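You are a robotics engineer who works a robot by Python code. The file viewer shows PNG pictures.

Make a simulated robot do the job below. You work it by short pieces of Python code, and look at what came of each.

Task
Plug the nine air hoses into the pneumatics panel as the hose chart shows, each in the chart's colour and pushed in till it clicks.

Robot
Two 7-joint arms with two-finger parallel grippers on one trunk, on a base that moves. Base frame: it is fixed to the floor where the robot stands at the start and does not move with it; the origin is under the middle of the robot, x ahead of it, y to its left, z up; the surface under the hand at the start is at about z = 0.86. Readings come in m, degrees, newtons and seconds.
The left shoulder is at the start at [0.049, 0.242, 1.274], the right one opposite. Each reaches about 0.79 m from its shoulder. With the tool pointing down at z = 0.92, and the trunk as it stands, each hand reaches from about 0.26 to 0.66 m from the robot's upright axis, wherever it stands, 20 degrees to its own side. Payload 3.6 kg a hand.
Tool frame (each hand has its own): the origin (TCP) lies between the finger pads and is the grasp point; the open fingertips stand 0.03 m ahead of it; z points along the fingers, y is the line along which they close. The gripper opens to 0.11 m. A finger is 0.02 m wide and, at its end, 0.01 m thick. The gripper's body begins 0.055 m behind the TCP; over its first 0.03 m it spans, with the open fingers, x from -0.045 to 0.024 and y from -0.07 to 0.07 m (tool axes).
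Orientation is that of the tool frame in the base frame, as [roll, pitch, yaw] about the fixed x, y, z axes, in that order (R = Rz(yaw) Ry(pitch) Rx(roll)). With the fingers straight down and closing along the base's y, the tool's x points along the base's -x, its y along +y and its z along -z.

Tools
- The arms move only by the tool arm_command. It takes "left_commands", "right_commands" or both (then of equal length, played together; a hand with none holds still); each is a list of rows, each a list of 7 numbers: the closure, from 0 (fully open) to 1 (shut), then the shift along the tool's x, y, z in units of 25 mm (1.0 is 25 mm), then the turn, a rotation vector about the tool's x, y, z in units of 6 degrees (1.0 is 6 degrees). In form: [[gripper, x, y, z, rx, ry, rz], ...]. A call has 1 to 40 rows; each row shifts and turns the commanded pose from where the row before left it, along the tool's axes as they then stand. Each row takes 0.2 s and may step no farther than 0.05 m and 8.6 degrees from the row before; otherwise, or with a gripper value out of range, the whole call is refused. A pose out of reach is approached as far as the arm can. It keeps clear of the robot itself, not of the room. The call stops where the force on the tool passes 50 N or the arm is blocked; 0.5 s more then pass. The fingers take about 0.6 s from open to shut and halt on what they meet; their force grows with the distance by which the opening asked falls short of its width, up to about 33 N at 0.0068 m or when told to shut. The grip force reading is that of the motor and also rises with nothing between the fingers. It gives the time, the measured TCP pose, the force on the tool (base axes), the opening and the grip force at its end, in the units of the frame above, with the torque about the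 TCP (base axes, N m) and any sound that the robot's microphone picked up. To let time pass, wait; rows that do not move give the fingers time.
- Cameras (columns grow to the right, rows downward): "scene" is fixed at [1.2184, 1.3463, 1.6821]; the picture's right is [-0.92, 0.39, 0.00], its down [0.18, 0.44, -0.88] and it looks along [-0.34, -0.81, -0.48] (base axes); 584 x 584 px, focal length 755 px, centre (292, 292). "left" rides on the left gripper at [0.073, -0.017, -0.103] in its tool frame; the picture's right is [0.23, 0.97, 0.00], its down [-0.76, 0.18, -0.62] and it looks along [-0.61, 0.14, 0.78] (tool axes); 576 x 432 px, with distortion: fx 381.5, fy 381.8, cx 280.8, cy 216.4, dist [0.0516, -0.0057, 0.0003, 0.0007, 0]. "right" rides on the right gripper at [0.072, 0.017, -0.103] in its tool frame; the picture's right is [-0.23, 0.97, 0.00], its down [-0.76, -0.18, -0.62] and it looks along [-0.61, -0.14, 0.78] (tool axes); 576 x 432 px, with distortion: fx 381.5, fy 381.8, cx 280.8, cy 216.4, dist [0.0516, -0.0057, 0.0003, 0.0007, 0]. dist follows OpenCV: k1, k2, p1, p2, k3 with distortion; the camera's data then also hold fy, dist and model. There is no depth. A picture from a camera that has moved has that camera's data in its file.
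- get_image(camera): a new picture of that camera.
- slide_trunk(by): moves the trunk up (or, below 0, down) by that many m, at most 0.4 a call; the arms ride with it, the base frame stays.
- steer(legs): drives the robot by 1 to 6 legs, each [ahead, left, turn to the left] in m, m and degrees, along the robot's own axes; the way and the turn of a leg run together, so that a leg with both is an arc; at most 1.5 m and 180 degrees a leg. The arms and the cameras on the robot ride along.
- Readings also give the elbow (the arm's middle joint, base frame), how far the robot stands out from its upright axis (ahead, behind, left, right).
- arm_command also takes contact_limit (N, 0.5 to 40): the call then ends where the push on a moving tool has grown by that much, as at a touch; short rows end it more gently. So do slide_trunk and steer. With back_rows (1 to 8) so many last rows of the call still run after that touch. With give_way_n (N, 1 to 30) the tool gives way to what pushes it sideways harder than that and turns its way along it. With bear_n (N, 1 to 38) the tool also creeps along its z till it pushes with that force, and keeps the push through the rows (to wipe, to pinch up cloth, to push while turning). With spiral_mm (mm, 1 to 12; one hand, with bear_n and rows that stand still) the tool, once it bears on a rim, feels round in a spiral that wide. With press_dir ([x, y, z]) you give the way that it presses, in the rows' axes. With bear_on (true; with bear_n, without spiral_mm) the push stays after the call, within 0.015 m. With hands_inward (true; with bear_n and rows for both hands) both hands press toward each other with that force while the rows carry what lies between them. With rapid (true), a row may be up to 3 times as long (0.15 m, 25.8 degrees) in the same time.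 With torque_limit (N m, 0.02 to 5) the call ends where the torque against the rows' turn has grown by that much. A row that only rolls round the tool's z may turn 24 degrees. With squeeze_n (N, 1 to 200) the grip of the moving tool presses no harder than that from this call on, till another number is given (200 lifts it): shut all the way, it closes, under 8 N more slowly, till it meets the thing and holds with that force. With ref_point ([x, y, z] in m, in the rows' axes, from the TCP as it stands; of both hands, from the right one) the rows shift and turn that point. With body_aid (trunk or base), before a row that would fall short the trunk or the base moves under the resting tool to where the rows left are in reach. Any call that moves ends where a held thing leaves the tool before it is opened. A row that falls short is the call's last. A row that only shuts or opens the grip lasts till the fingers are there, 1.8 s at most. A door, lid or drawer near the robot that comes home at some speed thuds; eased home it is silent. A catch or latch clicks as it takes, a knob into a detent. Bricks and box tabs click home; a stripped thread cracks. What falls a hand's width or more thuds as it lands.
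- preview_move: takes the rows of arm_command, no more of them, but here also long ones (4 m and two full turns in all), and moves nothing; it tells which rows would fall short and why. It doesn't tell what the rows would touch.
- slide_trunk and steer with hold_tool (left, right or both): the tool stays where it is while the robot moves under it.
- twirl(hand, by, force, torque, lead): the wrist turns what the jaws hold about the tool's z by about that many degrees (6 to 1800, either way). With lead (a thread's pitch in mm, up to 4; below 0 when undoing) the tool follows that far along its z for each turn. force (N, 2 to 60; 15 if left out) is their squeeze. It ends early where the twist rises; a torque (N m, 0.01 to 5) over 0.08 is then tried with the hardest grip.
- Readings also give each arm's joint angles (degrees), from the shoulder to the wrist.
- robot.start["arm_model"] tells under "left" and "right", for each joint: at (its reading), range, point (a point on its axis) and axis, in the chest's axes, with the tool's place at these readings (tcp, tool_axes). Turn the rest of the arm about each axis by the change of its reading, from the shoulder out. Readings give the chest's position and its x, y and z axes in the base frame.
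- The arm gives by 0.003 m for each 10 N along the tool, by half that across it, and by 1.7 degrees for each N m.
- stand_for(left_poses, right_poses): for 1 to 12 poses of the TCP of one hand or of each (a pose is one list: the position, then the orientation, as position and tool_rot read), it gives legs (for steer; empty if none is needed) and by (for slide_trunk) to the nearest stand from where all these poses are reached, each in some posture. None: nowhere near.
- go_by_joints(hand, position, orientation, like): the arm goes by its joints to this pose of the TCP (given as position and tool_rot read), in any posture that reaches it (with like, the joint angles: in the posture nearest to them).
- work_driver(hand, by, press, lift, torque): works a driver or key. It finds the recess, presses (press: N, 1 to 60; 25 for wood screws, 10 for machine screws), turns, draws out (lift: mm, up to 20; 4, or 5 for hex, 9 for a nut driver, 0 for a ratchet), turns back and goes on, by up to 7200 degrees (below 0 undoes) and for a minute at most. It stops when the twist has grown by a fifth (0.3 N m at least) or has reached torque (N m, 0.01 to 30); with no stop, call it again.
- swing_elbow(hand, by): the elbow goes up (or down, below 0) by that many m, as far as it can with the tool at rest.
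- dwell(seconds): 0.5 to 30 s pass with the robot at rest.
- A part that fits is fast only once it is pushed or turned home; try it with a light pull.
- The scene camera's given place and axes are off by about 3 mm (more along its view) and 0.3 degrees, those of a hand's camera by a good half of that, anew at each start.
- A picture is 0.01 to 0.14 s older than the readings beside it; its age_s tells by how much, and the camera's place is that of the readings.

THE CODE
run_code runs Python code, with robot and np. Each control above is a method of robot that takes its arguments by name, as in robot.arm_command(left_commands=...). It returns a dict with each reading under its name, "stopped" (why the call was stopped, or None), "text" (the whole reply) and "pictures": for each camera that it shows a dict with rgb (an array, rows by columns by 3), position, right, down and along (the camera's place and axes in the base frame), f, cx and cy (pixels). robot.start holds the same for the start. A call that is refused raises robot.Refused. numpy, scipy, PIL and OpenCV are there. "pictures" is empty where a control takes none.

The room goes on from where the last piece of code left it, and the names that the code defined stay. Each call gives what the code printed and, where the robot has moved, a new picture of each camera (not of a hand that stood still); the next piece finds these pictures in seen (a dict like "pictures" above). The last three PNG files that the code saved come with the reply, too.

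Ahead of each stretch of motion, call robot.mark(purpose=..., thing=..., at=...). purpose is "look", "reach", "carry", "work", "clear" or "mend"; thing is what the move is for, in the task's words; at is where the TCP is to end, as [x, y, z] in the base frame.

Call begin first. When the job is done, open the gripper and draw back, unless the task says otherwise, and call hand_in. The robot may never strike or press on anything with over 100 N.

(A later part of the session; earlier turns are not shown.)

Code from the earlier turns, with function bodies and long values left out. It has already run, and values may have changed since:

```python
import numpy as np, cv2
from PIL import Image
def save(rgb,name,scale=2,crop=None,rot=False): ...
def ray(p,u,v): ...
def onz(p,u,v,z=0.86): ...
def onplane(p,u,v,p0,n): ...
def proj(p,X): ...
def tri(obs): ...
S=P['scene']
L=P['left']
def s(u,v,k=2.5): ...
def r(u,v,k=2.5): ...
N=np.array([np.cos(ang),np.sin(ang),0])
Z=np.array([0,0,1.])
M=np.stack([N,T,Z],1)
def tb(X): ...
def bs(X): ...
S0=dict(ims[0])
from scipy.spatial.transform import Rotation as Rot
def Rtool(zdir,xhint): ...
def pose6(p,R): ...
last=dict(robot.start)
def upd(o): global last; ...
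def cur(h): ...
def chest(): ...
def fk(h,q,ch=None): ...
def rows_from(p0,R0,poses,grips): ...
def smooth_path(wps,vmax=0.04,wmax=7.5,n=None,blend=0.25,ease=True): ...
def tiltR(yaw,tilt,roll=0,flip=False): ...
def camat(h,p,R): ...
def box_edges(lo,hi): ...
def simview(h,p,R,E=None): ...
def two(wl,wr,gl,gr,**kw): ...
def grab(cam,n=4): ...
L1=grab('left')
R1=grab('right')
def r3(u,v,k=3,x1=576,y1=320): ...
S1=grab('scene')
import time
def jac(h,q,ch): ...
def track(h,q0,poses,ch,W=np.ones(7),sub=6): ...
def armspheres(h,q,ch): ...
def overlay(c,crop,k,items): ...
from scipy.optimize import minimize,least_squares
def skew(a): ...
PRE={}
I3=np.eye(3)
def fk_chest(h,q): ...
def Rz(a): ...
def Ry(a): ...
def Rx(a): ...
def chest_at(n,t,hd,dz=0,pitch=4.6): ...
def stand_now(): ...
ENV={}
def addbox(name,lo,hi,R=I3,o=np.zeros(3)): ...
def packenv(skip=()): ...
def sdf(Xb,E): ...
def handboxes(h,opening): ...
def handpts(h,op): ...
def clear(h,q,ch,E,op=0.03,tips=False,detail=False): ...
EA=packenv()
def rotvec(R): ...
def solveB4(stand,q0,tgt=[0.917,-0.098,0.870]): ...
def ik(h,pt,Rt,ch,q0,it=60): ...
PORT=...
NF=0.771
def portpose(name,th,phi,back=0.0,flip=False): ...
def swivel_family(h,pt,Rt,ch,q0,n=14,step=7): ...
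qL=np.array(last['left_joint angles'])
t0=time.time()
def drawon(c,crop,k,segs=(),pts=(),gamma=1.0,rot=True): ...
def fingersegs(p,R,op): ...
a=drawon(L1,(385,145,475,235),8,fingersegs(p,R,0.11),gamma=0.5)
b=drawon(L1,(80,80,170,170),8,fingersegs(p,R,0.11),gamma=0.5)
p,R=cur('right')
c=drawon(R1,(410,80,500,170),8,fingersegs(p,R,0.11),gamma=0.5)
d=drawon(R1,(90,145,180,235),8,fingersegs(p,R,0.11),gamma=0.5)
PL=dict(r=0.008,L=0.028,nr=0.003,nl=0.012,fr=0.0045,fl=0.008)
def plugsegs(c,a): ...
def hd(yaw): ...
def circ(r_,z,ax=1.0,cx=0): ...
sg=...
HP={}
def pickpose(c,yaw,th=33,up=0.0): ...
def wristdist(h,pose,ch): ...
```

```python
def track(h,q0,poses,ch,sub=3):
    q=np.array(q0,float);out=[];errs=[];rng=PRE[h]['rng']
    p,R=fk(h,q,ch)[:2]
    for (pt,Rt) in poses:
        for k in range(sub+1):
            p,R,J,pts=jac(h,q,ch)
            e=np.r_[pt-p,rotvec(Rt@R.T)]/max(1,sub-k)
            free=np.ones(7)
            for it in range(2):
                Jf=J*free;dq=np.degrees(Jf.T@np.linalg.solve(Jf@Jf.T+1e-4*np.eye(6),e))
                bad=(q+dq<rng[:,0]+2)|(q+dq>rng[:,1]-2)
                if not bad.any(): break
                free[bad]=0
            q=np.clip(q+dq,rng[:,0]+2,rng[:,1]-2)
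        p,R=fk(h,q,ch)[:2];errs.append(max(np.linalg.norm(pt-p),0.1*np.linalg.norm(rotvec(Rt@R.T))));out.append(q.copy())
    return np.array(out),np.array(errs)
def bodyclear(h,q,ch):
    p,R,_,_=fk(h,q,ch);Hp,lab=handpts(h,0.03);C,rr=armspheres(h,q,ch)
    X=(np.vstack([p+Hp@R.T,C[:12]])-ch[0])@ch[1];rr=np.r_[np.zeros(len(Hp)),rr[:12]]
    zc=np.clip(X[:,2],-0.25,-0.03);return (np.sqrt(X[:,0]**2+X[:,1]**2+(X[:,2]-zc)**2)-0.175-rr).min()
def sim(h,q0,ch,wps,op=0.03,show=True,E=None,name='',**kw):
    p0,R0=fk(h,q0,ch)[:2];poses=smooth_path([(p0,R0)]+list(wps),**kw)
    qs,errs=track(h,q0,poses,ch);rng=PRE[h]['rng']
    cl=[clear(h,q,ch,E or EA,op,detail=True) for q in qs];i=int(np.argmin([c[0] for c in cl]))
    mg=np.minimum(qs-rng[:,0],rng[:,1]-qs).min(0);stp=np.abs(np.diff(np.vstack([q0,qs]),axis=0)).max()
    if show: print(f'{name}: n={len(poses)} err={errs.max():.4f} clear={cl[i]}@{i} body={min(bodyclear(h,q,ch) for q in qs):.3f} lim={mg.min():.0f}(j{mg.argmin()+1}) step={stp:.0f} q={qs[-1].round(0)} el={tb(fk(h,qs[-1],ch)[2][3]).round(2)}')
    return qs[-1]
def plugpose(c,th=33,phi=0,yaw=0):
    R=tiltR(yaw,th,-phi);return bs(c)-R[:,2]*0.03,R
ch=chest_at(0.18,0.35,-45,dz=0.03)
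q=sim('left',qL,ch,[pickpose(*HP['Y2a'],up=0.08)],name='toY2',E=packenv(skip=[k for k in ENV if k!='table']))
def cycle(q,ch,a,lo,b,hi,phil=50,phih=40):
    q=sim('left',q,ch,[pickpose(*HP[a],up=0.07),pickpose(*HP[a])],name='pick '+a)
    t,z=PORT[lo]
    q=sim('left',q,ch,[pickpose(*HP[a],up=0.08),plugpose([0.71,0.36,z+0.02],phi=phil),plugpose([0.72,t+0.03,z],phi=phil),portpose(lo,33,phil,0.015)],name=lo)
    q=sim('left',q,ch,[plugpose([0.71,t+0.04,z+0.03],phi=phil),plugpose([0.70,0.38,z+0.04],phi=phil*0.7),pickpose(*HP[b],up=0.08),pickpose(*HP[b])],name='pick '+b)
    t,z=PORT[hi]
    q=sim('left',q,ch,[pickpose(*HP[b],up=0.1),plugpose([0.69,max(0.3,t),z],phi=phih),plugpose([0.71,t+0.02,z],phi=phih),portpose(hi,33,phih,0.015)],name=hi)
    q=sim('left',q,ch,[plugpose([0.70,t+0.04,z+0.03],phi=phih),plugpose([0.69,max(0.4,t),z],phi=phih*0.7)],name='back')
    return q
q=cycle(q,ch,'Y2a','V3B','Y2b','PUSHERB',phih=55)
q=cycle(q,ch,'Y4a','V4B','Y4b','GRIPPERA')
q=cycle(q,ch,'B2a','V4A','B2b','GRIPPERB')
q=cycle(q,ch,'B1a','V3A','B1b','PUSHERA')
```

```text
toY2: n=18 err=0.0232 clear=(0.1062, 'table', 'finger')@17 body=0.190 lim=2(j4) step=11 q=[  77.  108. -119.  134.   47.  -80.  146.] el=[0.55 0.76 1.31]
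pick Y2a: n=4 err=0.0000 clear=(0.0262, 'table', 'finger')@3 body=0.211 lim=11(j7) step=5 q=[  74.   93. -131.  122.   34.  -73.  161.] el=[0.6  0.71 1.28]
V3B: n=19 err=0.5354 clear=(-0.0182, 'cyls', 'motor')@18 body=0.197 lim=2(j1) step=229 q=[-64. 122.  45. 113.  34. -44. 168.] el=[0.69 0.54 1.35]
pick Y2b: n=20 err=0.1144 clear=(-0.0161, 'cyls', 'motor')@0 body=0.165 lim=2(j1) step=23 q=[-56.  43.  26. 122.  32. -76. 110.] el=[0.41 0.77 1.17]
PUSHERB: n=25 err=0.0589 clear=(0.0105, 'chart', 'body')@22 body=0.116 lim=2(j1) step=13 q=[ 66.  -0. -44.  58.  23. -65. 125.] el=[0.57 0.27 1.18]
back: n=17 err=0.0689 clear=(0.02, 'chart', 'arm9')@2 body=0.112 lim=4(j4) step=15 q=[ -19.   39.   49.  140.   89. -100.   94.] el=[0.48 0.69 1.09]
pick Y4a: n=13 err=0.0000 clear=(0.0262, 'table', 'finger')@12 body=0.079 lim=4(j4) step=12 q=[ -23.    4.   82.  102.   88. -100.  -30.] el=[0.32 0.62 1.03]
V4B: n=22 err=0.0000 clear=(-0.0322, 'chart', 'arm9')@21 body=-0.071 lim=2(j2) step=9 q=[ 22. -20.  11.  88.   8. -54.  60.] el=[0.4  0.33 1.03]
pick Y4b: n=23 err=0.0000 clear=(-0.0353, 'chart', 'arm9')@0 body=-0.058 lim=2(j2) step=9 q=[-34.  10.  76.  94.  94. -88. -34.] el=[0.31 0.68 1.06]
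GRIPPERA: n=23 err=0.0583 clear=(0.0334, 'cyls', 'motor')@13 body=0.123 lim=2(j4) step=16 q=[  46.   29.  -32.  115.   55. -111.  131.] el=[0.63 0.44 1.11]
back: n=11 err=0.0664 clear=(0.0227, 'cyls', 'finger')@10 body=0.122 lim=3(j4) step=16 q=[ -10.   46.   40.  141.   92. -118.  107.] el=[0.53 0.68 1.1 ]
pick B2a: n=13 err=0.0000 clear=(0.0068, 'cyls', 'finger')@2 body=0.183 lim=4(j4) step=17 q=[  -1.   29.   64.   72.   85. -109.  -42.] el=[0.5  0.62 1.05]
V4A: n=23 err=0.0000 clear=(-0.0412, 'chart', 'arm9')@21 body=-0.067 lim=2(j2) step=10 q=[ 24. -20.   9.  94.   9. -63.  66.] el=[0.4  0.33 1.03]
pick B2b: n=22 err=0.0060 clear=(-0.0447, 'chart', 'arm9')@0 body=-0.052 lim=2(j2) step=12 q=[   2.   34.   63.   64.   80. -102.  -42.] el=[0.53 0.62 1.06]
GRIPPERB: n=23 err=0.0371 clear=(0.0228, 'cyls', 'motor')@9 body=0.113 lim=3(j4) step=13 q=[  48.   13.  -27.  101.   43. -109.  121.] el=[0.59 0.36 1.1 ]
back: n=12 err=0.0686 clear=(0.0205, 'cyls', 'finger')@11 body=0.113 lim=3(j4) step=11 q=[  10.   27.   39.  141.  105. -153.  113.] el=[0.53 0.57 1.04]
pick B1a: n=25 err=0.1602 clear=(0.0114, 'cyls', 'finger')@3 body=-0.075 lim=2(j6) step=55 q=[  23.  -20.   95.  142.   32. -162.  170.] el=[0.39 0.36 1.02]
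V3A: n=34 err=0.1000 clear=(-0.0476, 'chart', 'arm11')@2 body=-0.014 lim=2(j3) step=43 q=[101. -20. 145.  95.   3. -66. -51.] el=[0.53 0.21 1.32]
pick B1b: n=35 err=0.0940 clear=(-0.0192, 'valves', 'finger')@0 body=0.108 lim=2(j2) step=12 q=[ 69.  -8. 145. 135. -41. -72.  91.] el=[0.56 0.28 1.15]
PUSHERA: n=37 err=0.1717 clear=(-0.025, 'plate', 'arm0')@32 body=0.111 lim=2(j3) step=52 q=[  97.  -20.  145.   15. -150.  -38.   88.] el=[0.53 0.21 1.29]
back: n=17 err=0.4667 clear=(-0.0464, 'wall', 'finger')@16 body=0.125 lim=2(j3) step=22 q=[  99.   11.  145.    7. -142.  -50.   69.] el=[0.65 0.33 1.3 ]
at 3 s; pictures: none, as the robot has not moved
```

```python
for st in [(0.17,0.25,-22),(0.16,0.24,-10)]:
    print(st)
    ch=chest_at(*st,dz=0.02)
    q=sim('left',qL,ch,[pickpose(*HP['Y2a'],up=0.08)],name='toY2',E=packenv(skip=[k for k in ENV if k!='table']))
    q=cycle(q,ch,'Y2a','V3B','Y2b','PUSHERB',phih=60)
    q=cycle(q,ch,'Y4a','V4B','Y4b','GRIPPERA')
    q=cycle(q,ch,'Y3a','V2B','Y3b','GATEA',phih=10)
```

```text
(0.17, 0.25, -22)
toY2: n=15 err=0.0000 clear=(0.1062, 'table', 'finger')@14 body=0.224 lim=13(j4) step=10 q=[  74.   88. -102.  119.   56.  -74.  121.] el=[0.45 0.73 1.28]
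pick Y2a: n=4 err=0.0000 clear=(0.0262, 'table', 'finger')@3 body=0.255 lim=27(j4) step=5 q=[  66.   80. -108.  108.   43.  -65.  129.] el=[0.48 0.71 1.25]
V3B: n=19 err=0.0000 clear=(0.0366, 'valves', 'finger')@18 body=0.175 lim=16(j7) step=11 q=[ 68.  31. -96.  92.  17. -43. 154.] el=[0.59 0.49 1.16]
pick Y2b: n=18 err=0.0000 clear=(0.0262, 'table', 'finger')@17 body=0.164 lim=16(j4) step=8 q=[  72.   85. -116.  108.   37.  -56.  126.] el=[0.46 0.73 1.26]
PUSHERB: n=25 err=0.0000 clear=(0.0045, 'chart', 'body')@22 body=0.143 lim=7(j4) step=12 q=[ 90.  -6. -96.  55.  43. -40. 148.] el=[0.56 0.28 1.26]
back: n=17 err=0.0000 clear=(0.0188, 'chart', 'rail')@1 body=0.136 lim=6(j4) step=13 q=[ 103.  100. -103.  137.   80.  -45.   92.] el=[0.4  0.76 1.28]
pick Y4a: n=13 err=0.0004 clear=(0.0266, 'table', 'finger')@12 body=0.212 lim=2(j3) step=25 q=[ 104.  106. -145.   86.  144.  -23.  -63.] el=[0.36 0.76 1.26]
V4B: n=22 err=0.0054 clear=(0.032, 'supR', 'camera')@21 body=0.180 lim=2(j7) step=75 q=[  78.   18. -109.   81.   18.  -42.  167.] el=[0.6  0.41 1.2 ]
pick Y4b: n=23 err=0.0063 clear=(0.0253, 'chart', 'camera')@2 body=0.167 lim=2(j5) step=24 q=[  99.  103. -143.   79.  162.  -28.  -77.] el=[0.37 0.76 1.27]
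GRIPPERA: n=22 err=0.0064 clear=(0.0366, 'cyls', 'finger')@21 body=0.128 lim=6(j4) step=33 q=[ 63.  25. -53. 106.  61. -93. 123.] el=[0.59 0.46 1.16]
back: n=11 err=0.0000 clear=(0.0461, 'cyls', 'finger')@0 body=0.125 lim=5(j4) step=11 q=[ 38.  95. -35. 139.  81. -60. 103.] el=[0.43 0.74 1.32]
pick Y3a: n=13 err=0.0000 clear=(0.0262, 'table', 'finger')@12 body=0.193 lim=4(j4) step=12 q=[  32.  103. -102.  105.   43.   21.   11.] el=[0.4  0.75 1.33]
V2B: n=19 err=0.0027 clear=(0.0366, 'valves', 'finger')@18 body=0.201 lim=2(j7) step=61 q=[  77.   41. -111.  101.    7.  -40.  169.] el=[0.59 0.54 1.21]
pick Y3b: n=19 err=0.0000 clear=(0.0262, 'table', 'finger')@18 body=0.191 lim=3(j7) step=24 q=[  99.  119. -141.  103.  117.  -20.  -49.] el=[0.29 0.77 1.26]
GATEA: n=14 err=0.0000 clear=(0.0366, 'cyls', 'finger')@13 body=0.183 lim=3(j4) step=25 q=[ 75.  83. -65. 127.  90. -89.  98.] el=[0.48 0.71 1.28]
back: n=5 err=0.0000 clear=(0.0461, 'cyls', 'finger')@0 body=0.177 lim=5(j4) step=6 q=[ 75.  86. -65. 139.  92. -96. 107.] el=[0.47 0.72 1.29]
(0.16, 0.24, -10)
toY2: n=13 err=0.0000 clear=(0.1062, 'table', 'finger')@12 body=0.234 lim=21(j4) step=11 q=[ 74.  70. -96. 107.  61. -77. 113.] el=[0.42 0.73 1.24]
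pick Y2a: n=4 err=0.0000 clear=(0.0262, 'table', 'finger')@3 body=0.262 lim=38(j4) step=4 q=[ 66.  63. -99.  97.  50. -66. 116.] el=[0.44 0.71 1.21]
V3B: n=19 err=0.0000 clear=(0.0273, 'supL', 'arm5')@17 body=0.164 lim=32(j4) step=8 q=[ 59.  16. -81.  77.  30. -36. 119.] el=[0.51 0.48 1.12]
pick Y2b: n=18 err=0.0000 clear=(0.0219, 'chart', 'arm5')@2 body=0.153 lim=27(j4) step=9 q=[ 62.  69. -95.  98.  47. -60. 109.] el=[0.41 0.73 1.22]
PUSHERB: n=25 err=0.0793 clear=(0.0045, 'chart', 'body')@22 body=0.085 lim=3(j2) step=49 q=[ 71. -20. -58.  41.  40. -44. 104.] el=[0.49 0.3  1.19]
back: n=18 err=0.0000 clear=(-0.0009, 'chart', 'arm10')@3 body=0.088 lim=4(j2) step=9 q=[ 38.  70. -30. 126.  87. -62.  87.] el=[0.39 0.74 1.21]
pick Y4a: n=13 err=0.0000 clear=(0.0262, 'table', 'finger')@12 body=0.220 lim=19(j4) step=15 q=[ 16.  81. -49.  78. 131. -30. -48.] el=[0.33 0.76 1.23]
V4B: n=22 err=0.0000 clear=(-0.0045, 'chart', 'arm5')@19 body=0.089 lim=19(j2) step=13 q=[ 44.  -4. -50.  64.  30. -43.  87.] el=[0.45 0.39 1.07]
pick Y4b: n=23 err=0.0000 clear=(-0.0194, 'chart', 'arm5')@2 body=0.092 lim=21(j2) step=17 q=[ 11.  78. -39.  68. 136. -39. -53.] el=[0.33 0.76 1.21]
GRIPPERA: n=23 err=0.2045 clear=(0.0415, 'table', 'finger')@0 body=0.187 lim=2(j5) step=26 q=[-55. 145.  30. 115. 162.  24.   1.] el=[0.51 0.59 1.41]
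back: n=14 err=0.1440 clear=(0.0607, 'cyls', 'motor')@0 body=0.191 lim=2(j5) step=3 q=[-22. 145.  -0. 126. 162.   8.   6.] el=[0.42 0.62 1.51]
pick Y3a: n=12 err=0.0000 clear=(0.0262, 'table', 'finger')@11 body=0.226 lim=4(j2) step=15 q=[ 33.  93. -82. 100. 152. -17. -83.] el=[0.31 0.78 1.29]
V2B: n=19 err=0.0000 clear=(0.0366, 'valves', 'finger')@18 body=0.151 lim=15(j5) step=18 q=[ 37.  17. -47.  87.  42. -47.  83.] el=[0.44 0.51 1.05]
pick Y3b: n=19 err=0.0001 clear=(0.0252, 'chart', 'arm5')@1 body=0.154 lim=21(j5) step=25 q=[ 35.  92. -83.  98. 143. -11. -66.] el=[0.31 0.78 1.28]
GATEA: n=14 err=0.1099 clear=(0.0421, 'table', 'finger')@0 body=0.231 lim=2(j5) step=26 q=[-27. 145.  -7. 108. 162.  -6.  -0.] el=[0.44 0.62 1.49]
back: n=6 err=0.1313 clear=(0.0678, 'cyls', 'finger')@0 body=0.262 lim=2(j5) step=8 q=[-22. 145. -16. 124. 162.  11. -14.] el=[0.42 0.63 1.5 ]
at 3 s; pictures: none, as the robot has not moved
```

```python
STM=(0.18,0.225,-27);DZ=0.04
chM=chest_at(*STM,dz=DZ)
def to_now(pose,ch):
    c,C=chest();return c+C@(ch[1].T@(pose[0]-ch[0])),C@ch[1].T@pose[1]
hovL=pickpose(*HP['Y2a'],up=0.09);parkR=(bs([0.40,-0.25,1.28]),tiltR(15,40))
q=sim('left',qL,chM,[hovL],name='toY2',E=packenv(skip=[k for k in ENV if k!='table']))
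sim('left',qL,chest(),[to_now(hovL,chM)],name='now L');sim('right',last['right_joint angles'],chest(),[to_now(parkR,chM)],name='now R')
q=cycle(q,chM,'Y2a','V3B','Y2b','PUSHERB',phih=40)
def gval(op): return 1-op/0.11
def two(wl,wr,gl,gr,**kw):
    n=max(len(smooth_path([cur('left')]+wl,**kw)),len(smooth_path([cur('right')]+wr,**kw)))
    a=smooth_path([cur('left')]+wl,n=n,**kw);b=smooth_path([cur('right')]+wr,n=n,**kw)
    return dict(left_commands=rows_from(*cur('left'),a,[gl]*n),right_commands=rows_from(*cur('right'),b,[gr]*n))
cmd=two([to_now(hovL,chM)],[to_now(parkR,chM)],gval(0.032),0)
print(robot.preview_move(**cmd)['text'])
def leg_to(st):
    x,y,h0=last['robot x, y, heading'];d=Rz(-h0)@(bs([st[0],st[1],0])-[x,y,0]);th=st[2]-18.1-h0
    k=1 if abs(th)<1e-3 else np.radians(th/2)/np.sin(np.radians(th/2))
    v=Rz(-th/2)@d*k;return [float(v[0]),float(v[1]),float(th)]
print(leg_to(STM))
```

```text
toY2: n=15 err=0.0000 clear=(0.1162, 'table', 'finger')@14 body=0.222 lim=10(j4) step=10 q=[  77.  100. -111.  120.   49.  -66.  120.] el=[0.45 0.71 1.31]
now L: n=15 err=0.0000 clear=(0.1744, 'table', 'finger')@11 body=0.222 lim=10(j4) step=10 q=[  77.  100. -111.  120.   49.  -66.  120.] el=[-0.15  0.53  1.27]
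now R: n=9 err=0.1105 clear=(0.1984, 'chart', 'finger')@6 body=0.100 lim=2(j1) step=34 q=[ 168.   70. -145.  140.  -96.   56. -170.] el=[ 0.26 -0.47  1.38]
pick Y2a: n=5 err=0.0000 clear=(0.0262, 'table', 'finger')@4 body=0.265 lim=25(j4) step=5 q=[  70.   86. -121.  108.   33.  -56.  137.] el=[0.5  0.68 1.28]
V3B: n=19 err=0.0493 clear=(0.0321, 'supL', 'arm5')@17 body=0.153 lim=2(j3) step=101 q=[ 38.  37. -61. 100.  19. -46. 127.] el=[0.55 0.5  1.1 ]
pick Y2b: n=18 err=0.0000 clear=(0.0262, 'table', 'finger')@17 body=0.145 lim=15(j4) step=8 q=[  7.  91. -61. 106.  25. -48. 136.] el=[0.49 0.69 1.3 ]
PUSHERB: n=25 err=0.0105 clear=(0.0221, 'chart', 'arm12')@21 body=0.113 lim=3(j4) step=18 q=[ 71.  -6. -56.  62.  43. -79. 119.] el=[0.56 0.24 1.21]
back: n=17 err=0.0127 clear=(0.0268, 'chart', 'arm12')@2 body=0.109 lim=2(j4) step=23 q=[-23.  56.  42. 142.  92. -94.  90.] el=[0.41 0.68 1.16]
right hand would fall short: row 11, 12, 13, 14, 15 (row 11: joint 7 at its end (1 is at the shoulder); short by 0.006 m and 1.0 degrees; another posture of the arm reaches the last pose; with body_aid the robot looks for a place from which the rows are in reach)
[0.1656774156039976, 0.24675580618331885, -45.1]
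at 3 s; pictures: scene
```

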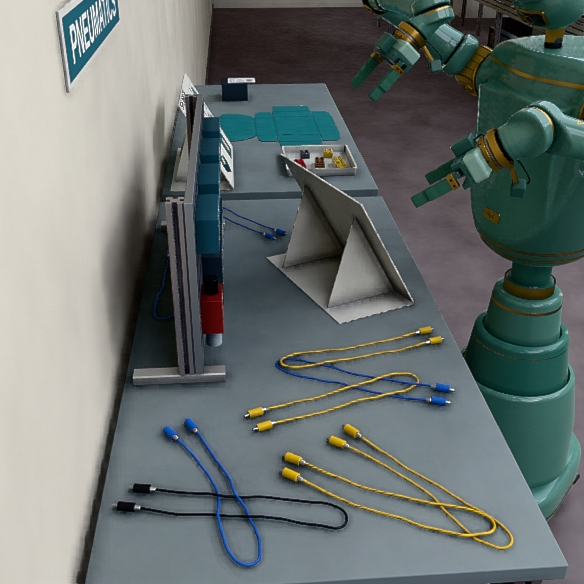

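```python
from scipy.interpolate import BSpline
def bfk(h,Q,ch):
    m=PRE[h];d=np.radians(Q-m['at']);B=len(Q)
    Ri=I3+np.sin(d)[...,None,None]*m['K']+(1-np.cos(d))[...,None,None]*m['K2']
    R=np.broadcast_to(ch[1],(B,3,3));p=np.broadcast_to(ch[0],(B,3));pts=np.empty((B,7,3));axs=np.empty((B,7,3))
    for i in range(7):
        pts[:,i]=R@m['C'][i]+p;axs[:,i]=R@m['A'][i];R=R@Ri[:,i];p=pts[:,i]-R@m['C'][i]
    return R@m['tcp']+p,R@m['TR'],pts,axs
def brotvec(R):
    v=np.stack([R[...,2,1]-R[...,1,2],R[...,0,2]-R[...,2,0],R[...,1,0]-R[...,0,1]],-1)/2;sn=np.linalg.norm(v,axis=-1);c=(np.trace(R,axis1=-2,axis2=-1)-1)/2
    return v*(np.arctan2(sn,c)/np.maximum(sn,1e-12))[...,None]
R0T=np.array([[-1,0,0],[0,1,0],[0,0,-1.]])
def brot(ax,a):
    a=np.radians(a);K=skew(np.eye(3)[ax]);return I3+np.sin(a)[...,None,None]*K+(1-np.cos(a))[...,None,None]*(K@K)
def x2pose(X):
    """x = tip n,t,z, yaw, lean back, lean to the left (table frame)"""
    X=np.asarray(X,float);R=M@brot(2,X[...,3])@brot(0,-X[...,5])@brot(1,-X[...,4])@R0T
    return X[...,:3]@M.T-R[...,:,2]*0.03,R
def pose2x(p,R,near=None):
    a=Rot.from_matrix(M.T@R@R0T.T).as_euler('ZXY',degrees=True);x=np.r_[tb(p+R[:,2]*0.03),a[0],-a[2],-a[1]]
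    if near is not None: x[3]+=360*np.round((near-x[3])/360)
    return x
def btrack(h,q0,Pt,Rt,ch,sub=2):
    B,n=Pt.shape[:2];Q=np.tile(np.array(q0,float),(B,1));rng=PRE[h]['rng'];out=np.empty((B,n,7))
    for i in range(n):
        for k in range(sub):
            p,R,pts,axs=bfk(h,Q,ch);J=np.concatenate([np.cross(axs,p[:,None]-pts),axs],2).transpose(0,2,1)
            e=np.concatenate([Pt[:,i]-p,brotvec(Rt[:,i]@R.transpose(0,2,1))],1)/(sub-k)
            dq=np.degrees(np.einsum('bij,bi->bj',J,np.linalg.solve(J@J.transpose(0,2,1)+1e-4*np.eye(6),e[...,None])[...,0]))
            Q=np.clip(Q+np.clip(dq,-25,25),rng[:,0]-15,rng[:,1]+15)
        out[:,i]=Q
    return out
def bgeom(h,Q,ch,op,held):
    p,R,pts,axs=bfk(h,Q,ch);Hp,lab=handpts(h,op)
    Hp=Hp[lab>1] if held is None else np.vstack([Hp[lab>1]])
    sh,el,w=pts[:,1],pts[:,3],pts[:,5];z=R[:,:,2]
    a6=axs[:,5]*np.sign(-(axs[:,5]*z).sum(1))[:,None];a5=axs[:,4]*np.sign((axs[:,4]*(el-w)).sum(1))[:,None]
    k=w+a6*0.06;f=w+a5*0.15
    C=[p-z*0.115,p-z*0.135,w+z*0.025,w,w+a6*0.035]+[k+(f-k)*u for u in np.linspace(0,1,4)]+[f+(el-f)*u for u in(0.3,0.65,1)]+[el+(sh-el)*u for u in(0.2,0.4,0.6)]
    rr=np.r_[np.zeros(len(Hp)),[0.041]*3,[0.043]*6,[0.055]*3,[0.06]*3]
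    return np.concatenate([p[:,None]+Hp@R.transpose(0,2,1),np.stack(C,1)],1),rr,p,R
def fsdf(X,E):
    X=(X.reshape(-1,3)@M).astype(np.float32);best=np.full(len(X),0.2,np.float32);lo,hi=X.min(0),X.max(0)
    for c,R,hs in zip(*E[1:]):
        ext=np.abs(R)@hs
        if ((c-ext-hi)>0.12).any() or ((lo-c-ext)>0.12).any(): continue
        d=np.abs((X-c.astype(np.float32))@R.astype(np.float32))-hs.astype(np.float32);dm=np.maximum(d,0)
        best=np.minimum(best,np.sqrt(np.einsum('ij,ij->i',dm,dm))+np.minimum(np.maximum(np.maximum(d[:,0],d[:,1]),d[:,2]),0))
    return best
def spline_mat(m,n=80):
    k=min(3,m-1);kn=np.r_[np.zeros(k),np.linspace(0,1,m-k+1),np.ones(k)]
    return BSpline(kn,np.eye(m),k)(np.linspace(0,1,n))
def resample(Xd,n,vmax,wmax,ease=False):
    Pp,R=x2pose(Xd);dl=np.maximum(np.linalg.norm(np.diff(Pp,axis=-2),axis=-1)/vmax,np.degrees(np.linalg.norm(brotvec(R[...,1:,:,:]@R[...,:-1,:,:].swapaxes(-1,-2)),axis=-1))/wmax)+1e-9
    cs=np.concatenate([np.zeros(dl.shape[:-1]+(1,)),np.cumsum(dl,-1)],-1);return cs
def plan(h,q0,ch,ctrl,free,op=0.03,E=None,want=0.025,iters=30,B=32,n=18,seed=0,sig=None,qgoal=None,tipc=0.012,reg=1.0,verbose=True,wq=0.0,other=None):
    """ctrl: control points after the start; free: indices of those that may shift"""
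    E=E or packenv();rng=PRE[h]['rng'];ctrl=np.array(ctrl,float)
    x0=pose2x(*fk(h,q0,ch)[:2],near=ctrl[0][3]);C0=np.vstack([x0,ctrl]);Sm=spline_mat(len(C0),50);idx=[i+1 for i in free]
    sc=np.array([0.03,0.03,0.03,15,10,15.]) if sig is None else np.array(sig,float)
    rs=np.random.RandomState(seed);D=len(idx)*6
    def ev(V):
        C=np.tile(C0,(len(V),1,1));C[:,idx]+=V.reshape(len(V),-1,6)*sc
        Xd=Sm@C;cs=resample(Xd,n,0.04,7.5);tot=cs[:,-1]
        X=np.stack([np.stack([np.interp(np.linspace(0,tot[b],n+1)[1:],cs[b],Xd[b,:,k]) for k in range(6)],1) for b in range(len(V))])
        Pt,Rt=x2pose(X);Q=btrack(h,q0,Pt,Rt,ch)
        G,rr,p,R=bgeom(h,Q.reshape(-1,7),ch,op,None)
        cl=(fsdf(G,E).reshape(len(V),n,-1)-rr).min(2)
        tc=fsdf(p+R[:,:,2]*0.03,E).reshape(len(V),n)-0.012
        Gc=(G-ch[0])@ch[1];bc=(np.sqrt(Gc[...,0]**2+Gc[...,1]**2+(Gc[...,2]-np.clip(Gc[...,2],-0.25,-0.03))**2)-0.175-rr)[:,:-3].min(1).reshape(len(V),n)
        err=np.linalg.norm(p.reshape(len(V),n,3)-Pt,axis=2)
        mg=np.minimum(Q-rng[:,0],rng[:,1]-Q);st=np.abs(np.diff(np.concatenate([np.tile(q0,(len(V),1,1)),Q],1),axis=1))/(tot/n)[:,None,None]
        cost=tot+reg*0.15*(V**2).sum(1)+(np.maximum(want-cl,0)**2).sum(1)*1e4*2+(np.maximum(tipc-tc,0)**2).sum(1)*1e4+(np.maximum(0.05-bc,0)**2).sum(1)*3e3+np.maximum(err-0.004,0).sum(1)*300
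        cost+=(np.maximum(np.array([15,10,15,10,18,15,18])-mg,0)**2).sum((1,2))*0.015+(np.maximum(st-11,0)**2).sum((1,2))*0.03+(np.maximum(25-mg[:,-1],0)**2).sum(1)*0.01+(np.maximum(20-np.abs(Q[:,:,5]),0)**2).sum(1)*0.004
        if qgoal is not None: cost+=wq*np.linalg.norm(fk_el(h,Q[:,-1],ch)-qgoal,axis=1)
        return cost,C
    mu=np.zeros(D);Cv=np.eye(D);bestc,bestC=[x[0] for x in ev(mu[None])]
    for it in range(iters if D else 0):
        V=mu+rs.randn(B,D)@np.linalg.cholesky(Cv).T;V[0]=mu;c,C=ev(V);o=np.argsort(c)[:B//4]
        if c[o[0]]<bestc: bestc,bestC=c[o[0]],C[o[0]]
        w=np.log(len(o)+.5)-np.log(np.arange(1,len(o)+1));w/=w.sum();Y=V[o]-mu;mu=mu+w@Y;Cv=0.8*Cv+0.2*(Y.T*w)@Y+1e-6*np.eye(D)
    return bestC
def fk_el(h,Q,ch): return bfk(h,Q,ch)[2][:,3]@M
def ctrl2poses(C,vmax=0.04,wmax=7.5,n=None,ease=((0.4,0.8),(0.3,0.7))):
    Xd=spline_mat(len(C),200)@C;cs=resample(Xd,0,vmax,wmax);tot=cs[-1]
    def prof(n):
        v=np.ones(n)
        for k,f in enumerate(ease[0][:n]): v[k]=min(v[k],f)
        for k,f in enumerate(ease[1][:n]): v[n-1-k]=min(v[n-1-k],f)
        return v
    if n is None:
        n=1
        while prof(n).sum()<tot: n+=1
    v=prof(n);ss=np.cumsum(v)/v.sum()*tot;X=np.stack([np.interp(ss,cs,Xd[:,k]) for k in range(6)],1)
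    Pp,R=x2pose(X);return list(zip(Pp,R))
def report(h,q0,ch,poses,op=0.03,E=None,name=''):
    qs,errs=track(h,q0,poses,ch);rng=PRE[h]['rng'];E=E or packenv()
    cl=[clear(h,q,ch,E,op,detail=True) for q in qs];i=int(np.argmin([c[0] for c in cl]))
    mg=np.minimum(qs-rng[:,0],rng[:,1]-qs).min(0);stp=np.abs(np.diff(np.vstack([q0,qs]),axis=0)).max()
    print(f'{name}: n={len(poses)} err={errs.max():.4f} clear={cl[i]}@{i} body={min(bodyclear(h,q,ch) for q in qs):.3f} lim={mg.min():.0f}(j{mg.argmin()+1}) step={stp:.0f} q6min={np.abs(qs[:,5]).min():.0f} q={qs[-1].round(0)} el={tb(fk(h,qs[-1],ch)[2][3]).round(2)}')
    return qs[-1]
TH=33
def xpick(c,yaw,up=0.0): return np.array([c[0],c[1],0.867+up,yaw,TH,0])
def xport(nm,phi,back=0.0,dt=0,dz=0): return np.array([NF-0.013-back,PORT[nm][0]+dt,PORT[nm][1]+dz,0,TH,phi])
def simcycle(q,ch,a,lo,b,hi,phil=50,phih=40,it=20):
    x=pose2x(*fk('left',q,ch)[:2]);e=xpick(*HP[a],0.05)
    C=plan('left',q,ch,[x+[-0.04,0.03,0.03,0,0,0],(x+e)/2+[0,0,0.03,0,0,0],e+[0,0,0.05,0,0,0],e],[1,2],iters=it)
    q=report('left',q,ch,ctrl2poses(C)+[x2pose(xpick(*HP[a]))],name='pick '+a)
    for nm,phi,src in((lo,phil,a),(hi,phih,b)):
        e=xport(nm,phi,0.025);s0=xpick(*HP[src],0.07)
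        C=plan('left',q,ch,[s0,(2*s0+e)/3+[0,0,0.02,0,0,0],(s0+2*e)/3+[-0.02,0,0.02,0,0,0],e+[-0.03,0.03,0.01,0,0,0],e],[1,2],iters=it)
        q=report('left',q,ch,ctrl2poses(C)+[x2pose(xport(nm,phi))],name=nm)
        if nm==lo:
            x=xport(nm,phi);e=xpick(*HP[b],0.05)
            C=plan('left',q,ch,[x+[-0.04,0.04,0.03,0,0,0],(2*x+e)/3+[-0.03,0,0.05,0,0,0],(x+2*e)/3+[0,0,0.05,0,0,0],e+[0,0,0.04,0,0,0],e],[1,2],iters=it)
            q=report('left',q,ch,ctrl2poses(C)+[x2pose(xpick(*HP[b]))],name='pick '+b)
    return q
t0=time.time()
for st in [(0.18,0.225,-27),(0.16,0.22,-20)]:
    print(st);ch=chest_at(*st,dz=0.04)
    q=sim('left',qL,ch,[hovL],name='toY2',E=packenv(skip=[k for k in ENV if k!='table']))
    q=simcycle(q,ch,'Y2a','V3B','Y2b','PUSHERB',phih=40,it=12)
    print(time.time()-t0)
```

```text
(0.18, 0.225, -27)
toY2: n=15 err=0.0000 clear=(0.1162, 'table', 'finger')@14 body=0.222 lim=10(j4) step=10 q=[  77.  100. -111.  120.   49.  -66.  120.] el=[0.45 0.71 1.31]
pick Y2a: n=6 err=0.0000 clear=(0.0262, 'table', 'finger')@5 body=0.257 lim=20(j4) step=10 q6min=56 q=[  71.   86. -121.  108.   33.  -56.  137.] el=[0.5  0.68 1.28]
V3B: n=17 err=0.0000 clear=(0.0211, 'valves', 'finger')@16 body=0.170 lim=18(j7) step=11 q6min=36 q=[ 58.  41. -88.  97.  12. -42. 151.] el=[0.6  0.49 1.16]
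pick Y2b: n=17 err=0.0000 clear=(0.0262, 'table', 'finger')@16 body=0.171 lim=14(j4) step=9 q6min=45 q=[  53.   91. -106.  106.   26.  -48.  134.] el=[0.48 0.69 1.29]
PUSHERB: n=24 err=0.0000 clear=(0.0211, 'cyls', 'finger')@23 body=0.140 lim=12(j4) step=9 q6min=49 q=[ 84.  -2. -79.  59.  57. -68. 126.] el=[0.59 0.25 1.26]
7.265380620956421
(0.16, 0.22, -20)
toY2: n=14 err=0.0000 clear=(0.1162, 'table', 'finger')@13 body=0.234 lim=17(j4) step=10 q=[  73.   87. -102.  112.   55.  -68.  115.] el=[0.43 0.71 1.29]
pick Y2a: n=6 err=0.0000 clear=(0.0262, 'table', 'finger')@5 body=0.268 lim=27(j4) step=8 q6min=57 q=[  65.   77. -107.  100.   41.  -57.  125.] el=[0.47 0.68 1.26]
V3B: n=17 err=0.0000 clear=(0.0211, 'valves', 'finger')@16 body=0.172 lim=25(j7) step=6 q6min=34 q=[ 64.  32. -92.  86.  16. -34. 144.] el=[0.56 0.48 1.17]
pick Y2b: n=17 err=0.0000 clear=(0.0262, 'table', 'finger')@16 body=0.184 lim=23(j4) step=9 q6min=36 q=[  66.   82. -112.   99.   36.  -49.  121.] el=[0.45 0.7  1.27]
PUSHERB: n=24 err=0.0000 clear=(0.0211, 'cyls', 'finger')@23 body=0.110 lim=8(j2) step=10 q6min=50 q=[ 88. -15. -85.  37.  66. -54. 111.] el=[0.52 0.23 1.28]
13.927367925643921
at 3 s; pictures: none, as the robot has not moved
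```

```python
STM=(0.175,0.22,-24);chM=chest_at(*STM,dz=DZ)
qR=np.array(last['right_joint angles'])
for pk in [(bs([0.42,-0.27,1.27]),tiltR(-10,35)),(bs([0.42,-0.27,1.24]),tiltR(5,35)),(bs([0.40,-0.27,1.25]),tiltR(-20,30)),(bs([0.45,-0.27,1.24]),tiltR(10,40))]:
    sim('right',qR,chest(),[to_now(pk,chM)],name='now R')
    cmd=two([to_now(hovL,chM)],[to_now(pk,chM)],gval(0.032),0)
    print(robot.preview_move(**cmd)['text'])
```

```text
now R: n=9 err=0.0082 clear=(0.1964, 'chart', 'finger')@6 body=0.102 lim=2(j1) step=28 q=[ 168.   79. -145.  128. -111.   79. -170.] el=[ 0.26 -0.49  1.34]
every row is in reach
now R: n=9 err=0.0653 clear=(0.153, 'chart', 'finger')@8 body=0.101 lim=2(j1) step=48 q=[ 156.   73. -145.  131. -108.   61. -169.] el=[ 0.28 -0.47  1.36]
right hand would fall short: row 12, 13, 14, 15 (row 12: joint 7 at its end (1 is at the shoulder); short by 0.007 m and 1.0 degrees; another posture of the arm reaches the last pose; with body_aid the robot looks for a place from which the rows are in reach)
now R: n=9 err=0.0000 clear=(0.1959, 'chart', 'finger')@6 body=0.101 lim=5(j7) step=9 q=[ 128.   84. -103.  130. -124.   97. -167.] el=[ 0.27 -0.49  1.3 ]
every row is in reach
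now R: n=9 err=0.0786 clear=(0.1241, 'chart', 'finger')@8 body=0.102 lim=2(j3) step=49 q=[ 151.   69. -145.  129. -107.   48. -166.] el=[ 0.29 -0.46  1.37]
right hand would fall short: row 12, 13, 14, 15 (row 12: joint 7 at its end (1 is at the shoulder); short by 0.006 m and 1.0 degrees; another posture of the arm reaches the last pose; with body_aid the robot looks for a place from which the rows are in reach)
at 3 s; pictures: scene
```

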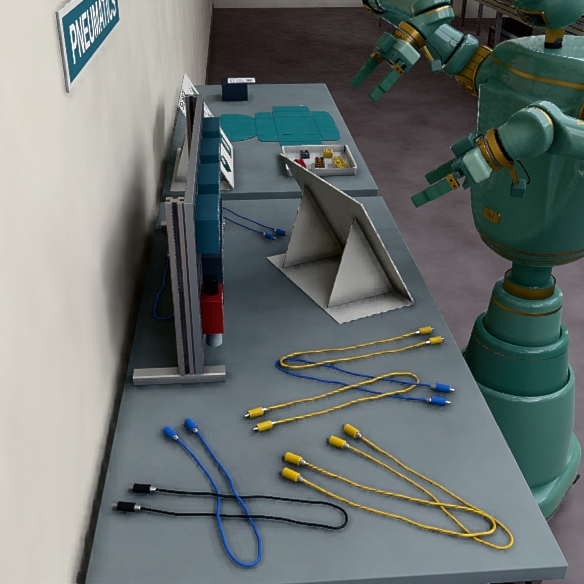

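```python
pk=(bs([0.42,-0.22,1.27]),tiltR(-30,35))
sim('right',qR,chest(),[to_now(pk,chM)],name='now R')
cmd=two([to_now(hovL,chM)],[to_now(pk,chM)],gval(0.032),0)
pv=robot.preview_move(**cmd)['text'];print(pv)
def fl(x): return [float(v) for v in x]
def brief(o,h=None):
    for hh in ([h] if h else ['left','right']):
        if hh+'_position' in o:
            x=pose2x(*cur(hh));print(hh,'x',x.round(4),'F',tb(o[hh+'_contact_force']).round(1),'op',o[hh+'_opening'],'grip',o[hh+'_grip_force'],'q',o[hh+'_joint angles'])
    print('t',o['time'],'stopped:',o['stopped'],'stand',np.round(stand_now(),3),'chest z',o['chest position'][2])
    known=('time','left_','right_','left joints','right joints','trunk travel','robot x','stands out','chest ')
    for ln in o['text'].split('\n'):
        if not ln.startswith(known): print('  >>',ln)
if pv.startswith('every'):
    robot.mark(purpose='reach',thing='yellow air hose',at=fl(hovL[0]))
    o=upd(robot.arm_command(**cmd));brief(o)
    o=upd(robot.slide_trunk(by=DZ));brief(o);print(o['chest axes'])
    lg=leg_to(STM);print(lg)
    o=upd(robot.steer(legs=[lg]));brief(o)
```

```text
now R: n=8 err=0.0000 clear=(0.1983, 'chart', 'finger')@7 body=0.100 lim=7(j4) step=7 q=[ 130.   74. -102.  137. -132.  103. -143.] el=[ 0.3  -0.46  1.34]
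every row is in reach
left x [ 0.1559  0.6394  0.9143 67.8284 32.901   0.4198] F [ 0.1 -0.6  0. ] op 0.0321 grip 0.1 q [72.3, 95.2, -104.7, 118.1, 50.4, -65.5, 118.3]
right x [ 0.4939 -0.1584  1.2081 11.9144 34.9002 -0.164 ] F [1.1 0.4 0.3] op 0.1099 grip 0.0 q [130.0, 73.7, -100.7, 136.8, -131.5, 104.1, -143.8]
t 6.2 stopped: None stand [ 0.    -0.002 18.1  ] chest z 1.2726
left x [ 0.1552  0.64    0.9534 67.8827 32.9006  0.3358] F [-0.3 -0.6  0.8] op 0.0321 grip 0.0 q [43.1, 93.1, -78.3, 116.0, 50.2, -64.0, 119.7]
right x [ 0.4933 -0.1588  1.2489 11.8422 35.3     0.0816] F [-0.2 -0.1  0.5] op 0.1099 grip 0.1 q [104.9, 72.9, -76.7, 136.0, -139.6, 112.0, -149.0]
t 7.3 stopped: None stand [ 0.    -0.002 18.1  ] chest z 1.3175
[[0.9984, 0.0, -0.0564], [0.0, 1.0, 0.0], [0.0564, 0.0, 0.9984]]
[0.16665966518985642, 0.23615246317996638, -42.1]
left x [ 0.7119  0.5986  0.9546 26.1741 32.9014  0.5038] F [-0.3  0.5 -0.7] op 0.0321 grip 0.1 q [43.2, 93.1, -78.4, 116.0, 50.2, -64.0, 119.7]
right x [  0.4342  -0.2235   1.2476 -29.6576  35.2      0.0817] F [-0.5  1.  -0.3] op 0.1099 grip 0.0 q [105.1, 72.8, -76.8, 135.9, -139.5, 112.2, -149.1]
t 10.2 stopped: None stand [  0.168   0.223 -23.7  ] chest z 1.3188
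at 10 s; pictures: scene, right, left
```

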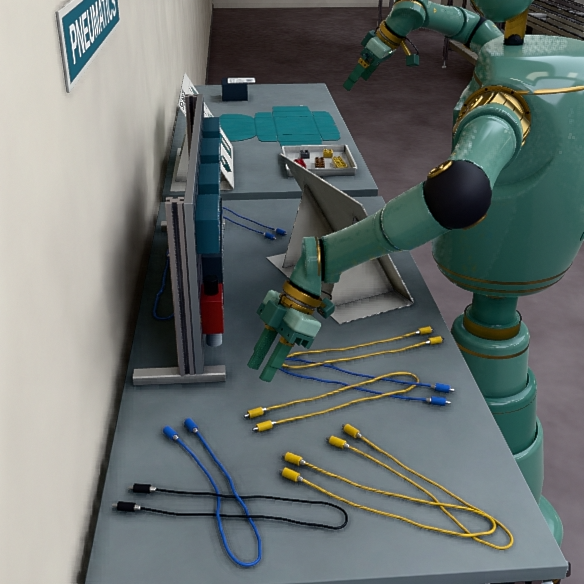

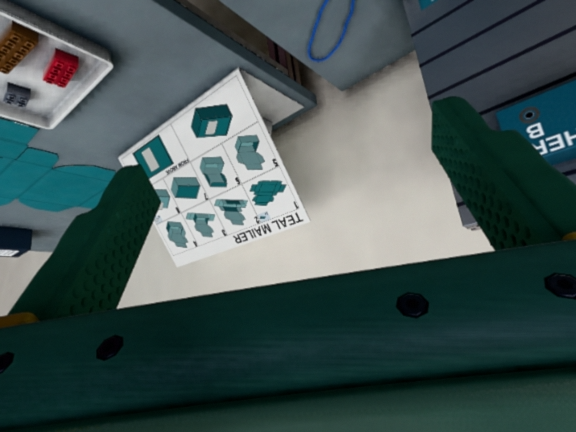

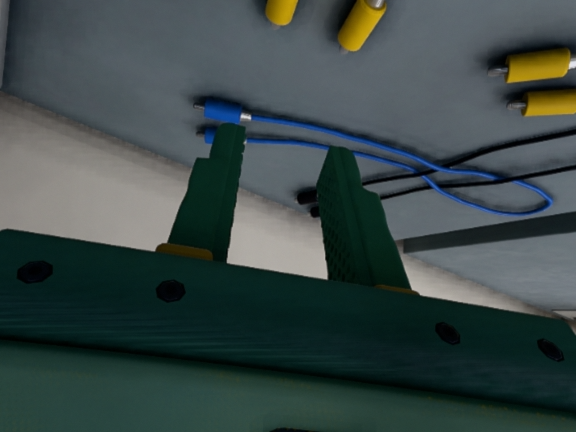

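```python
def colmask(rgb,col):
    f=rgb.astype(np.float32)+4;sm=f.sum(2)
    if col=='y': return np.clip(((f[...,0]+f[...,1]-2*f[...,2])/sm-0.05)/0.45,0,1)*np.clip((f[...,0]/f[...,1]-0.75)/0.2,0,1)
    if col=='b': return np.clip(((2*f[...,2]-f[...,0]-f[...,1])/sm-0.15)/0.5,0,1)*np.clip((f[...,2]/f[...,1]-1.2)/0.25,0,1)
    if col=='k': return np.clip((130-sm)/80,0,1)*np.clip((1.35-f[...,1]/f[...,0])/0.2,0,1)
_th=np.linspace(0,2*np.pi,24,endpoint=False)
def cylpts(c,a,r_,s0,s1):
    a=a/np.linalg.norm(a);u=np.cross(a,Z if abs(a[2])<0.9 else N);u/=np.linalg.norm(u);v=np.cross(a,u)
    ring=r_*(np.cos(_th)[:,None]*u+np.sin(_th)[:,None]*v);return np.vstack([c+a*s0+ring,c+a*s1+ring])
def hullsd(uv,G):
    Hh=cv2.convexHull(uv.astype(np.float32),returnPoints=False)[:,0];V=uv[Hh];E_=np.roll(V,-1,0)-V;ln=np.linalg.norm(E_,axis=1);k=ln>1e-6;V=V[k];E_=E_[k]/ln[k,None]
    nn=np.stack([E_[:,1],-E_[:,0]],1)
    if ((V.mean(0)-V)*nn).sum()>0: nn=-nn
    return (G@nn.T-(V*nn).sum(1)).max(1)
def fitplug(cams,x0,col,z=0.8675,freez=False,pad=4):
    x=np.array([x0[0],x0[1],x0[2],z],float);Ms=[colmask(c['rgb'],col) for c in cams]
    def geo(x): return bs([x[0],x[1],x[3]]),hd(x[2])
    for rep,(pd,soft) in enumerate(((pad*3,2.5),(pad*1.5,1.2),(pad,0.6))):
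        rois=[]
        for c,m in zip(cams,Ms):
            cc,a=geo(x);uv=proj(c,cylpts(cc,a,PL['r'],-PL['L']/2,PL['L']/2));hh,ww=m.shape
            k=max(1,np.ptp(uv,axis=0).max()/40)
            G=np.stack(np.meshgrid(np.arange(max(0,int(uv[:,0].min()-pd*k)),min(ww,int(uv[:,0].max()+pd*k)+1)),np.arange(max(0,int(uv[:,1].min()-pd*k)),min(hh,int(uv[:,1].max()+pd*k)+1))),-1).reshape(-1,2)
            if len(G)==0: rois.append(None);continue
            G=G[hullsd(uv,G.astype(float))<pd*k];f=c['rgb'][G[:,1],G[:,0]].astype(float)+4
            wgt=np.where((f[:,1]>1.45*f[:,0])&(f[:,1]>1.08*f[:,2]),0,1.)
            if 'dist' not in c and len(cams)>1: wgt=wgt*0.5
            rois.append((G.astype(float),m[G[:,1],G[:,0]],wgt,k))
        def res(d):
            xx=x+np.r_[d[:3],d[3] if freez else 0]*[0.001,0.001,2,0.001];cc,a=geo(xx);out=[]
            for c,ro in zip(cams,rois):
                if ro is None: continue
                sd=hullsd(proj(c,cylpts(cc,a,PL['r'],-PL['L']/2,PL['L']/2)),ro[0])
                nose=hullsd(proj(c,cylpts(cc,a,0.004,-PL['L']/2-0.03,-PL['L']/2+0.0005)),ro[0])
                out.append((1/(1+np.exp(np.clip(sd/(soft*(ro[3] if rep<2 else 1)),-30,30)))-ro[1])*ro[2]*(nose>0.5))
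            return np.concatenate(out+[d*0.02])
        d=least_squares(res,np.zeros(4),diff_step=None,x_scale=1.0,jac='2-point',max_nfev=25).x
        x=x+np.r_[d[:3],d[3] if freez else 0]*[0.001,0.001,2,0.001]
    return x
def around(c,X,half,k,segs=(),pts=(),gamma=0.7):
    uv=proj(c,X)[0];hh,ww=c['rgb'].shape[:2];x0=int(np.clip(uv[0]-half,0,ww-2*half));y0=int(np.clip(uv[1]-half,0,hh-2*half))
    return drawon(c,(x0,y0,x0+2*half,y0+2*half),k,segs,pts,gamma,rot='dist' in c)
Lc=grab('left',3);Sc=grab('scene',3)
sg=[]
for nm in('Y2a','Y2b'):
    for cams in([Lc],[Sc],[Lc,Sc]):
        x=fitplug(cams,[*HP[nm][0][:2],HP[nm][1]],'y',freez=len(cams)>1);print(nm,len(cams),x)
    sg+=plugsegs(bs([x[0],x[1],x[3]]),hd(x[2]))
for nm,col in(('Y4a','y'),('B2a','b')):
    for cams in([Lc],[Sc],[Lc,Sc]):
        x=fitplug(cams,[*HP[nm][0][:2],HP[nm][1]],col,freez=len(cams)>1);print(nm,len(cams),x)
    sg+=plugsegs(bs([x[0],x[1],x[3]]),hd(x[2]))
Image.fromarray(drawon(Lc,(180,0,576,170),4,sg,gamma=0.7)).save('a.png')
Image.fromarray(drawon(Sc,(150,390,330,500),8,sg,gamma=0.7,rot=False)).save('b.png')
Rc=grab('right',3);save((255*(Rc['rgb']/255.)**0.7).astype(np.uint8),'c.png',5,crop=(220,0,500,160),rot=True)
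```

```text
Y2a 1 [ 0.7191  0.5926 24.3474  0.8675]
Y2a 1 [ 0.7191  0.5923 21.0314  0.8675]
Y2a 2 [ 0.7193  0.5927 24.3677  0.8673]
Y2b 1 [ 0.7057  0.6303 22.5944  0.8675]
Y2b 1 [ 0.7055  0.6303 19.0071  0.8675]
Y2b 2 [ 0.7061  0.6307 22.5355  0.867 ]
Y4a 1 [  0.6635   0.7177 -32.9871   0.8675]
Y4a 1 [  0.664    0.7181 -34.1377   0.8675]
Y4a 2 [  0.6641   0.7194 -33.3645   0.866 ]
B2a 1 [  0.8281   0.6196 -61.2595   0.8675]
B2a 1 [  0.8314   0.6206 -63.9848   0.8675]
B2a 2 [  0.83     0.6204 -61.0897   0.8662]
at 10 s; pictures: a.png, b.png, c.png
```

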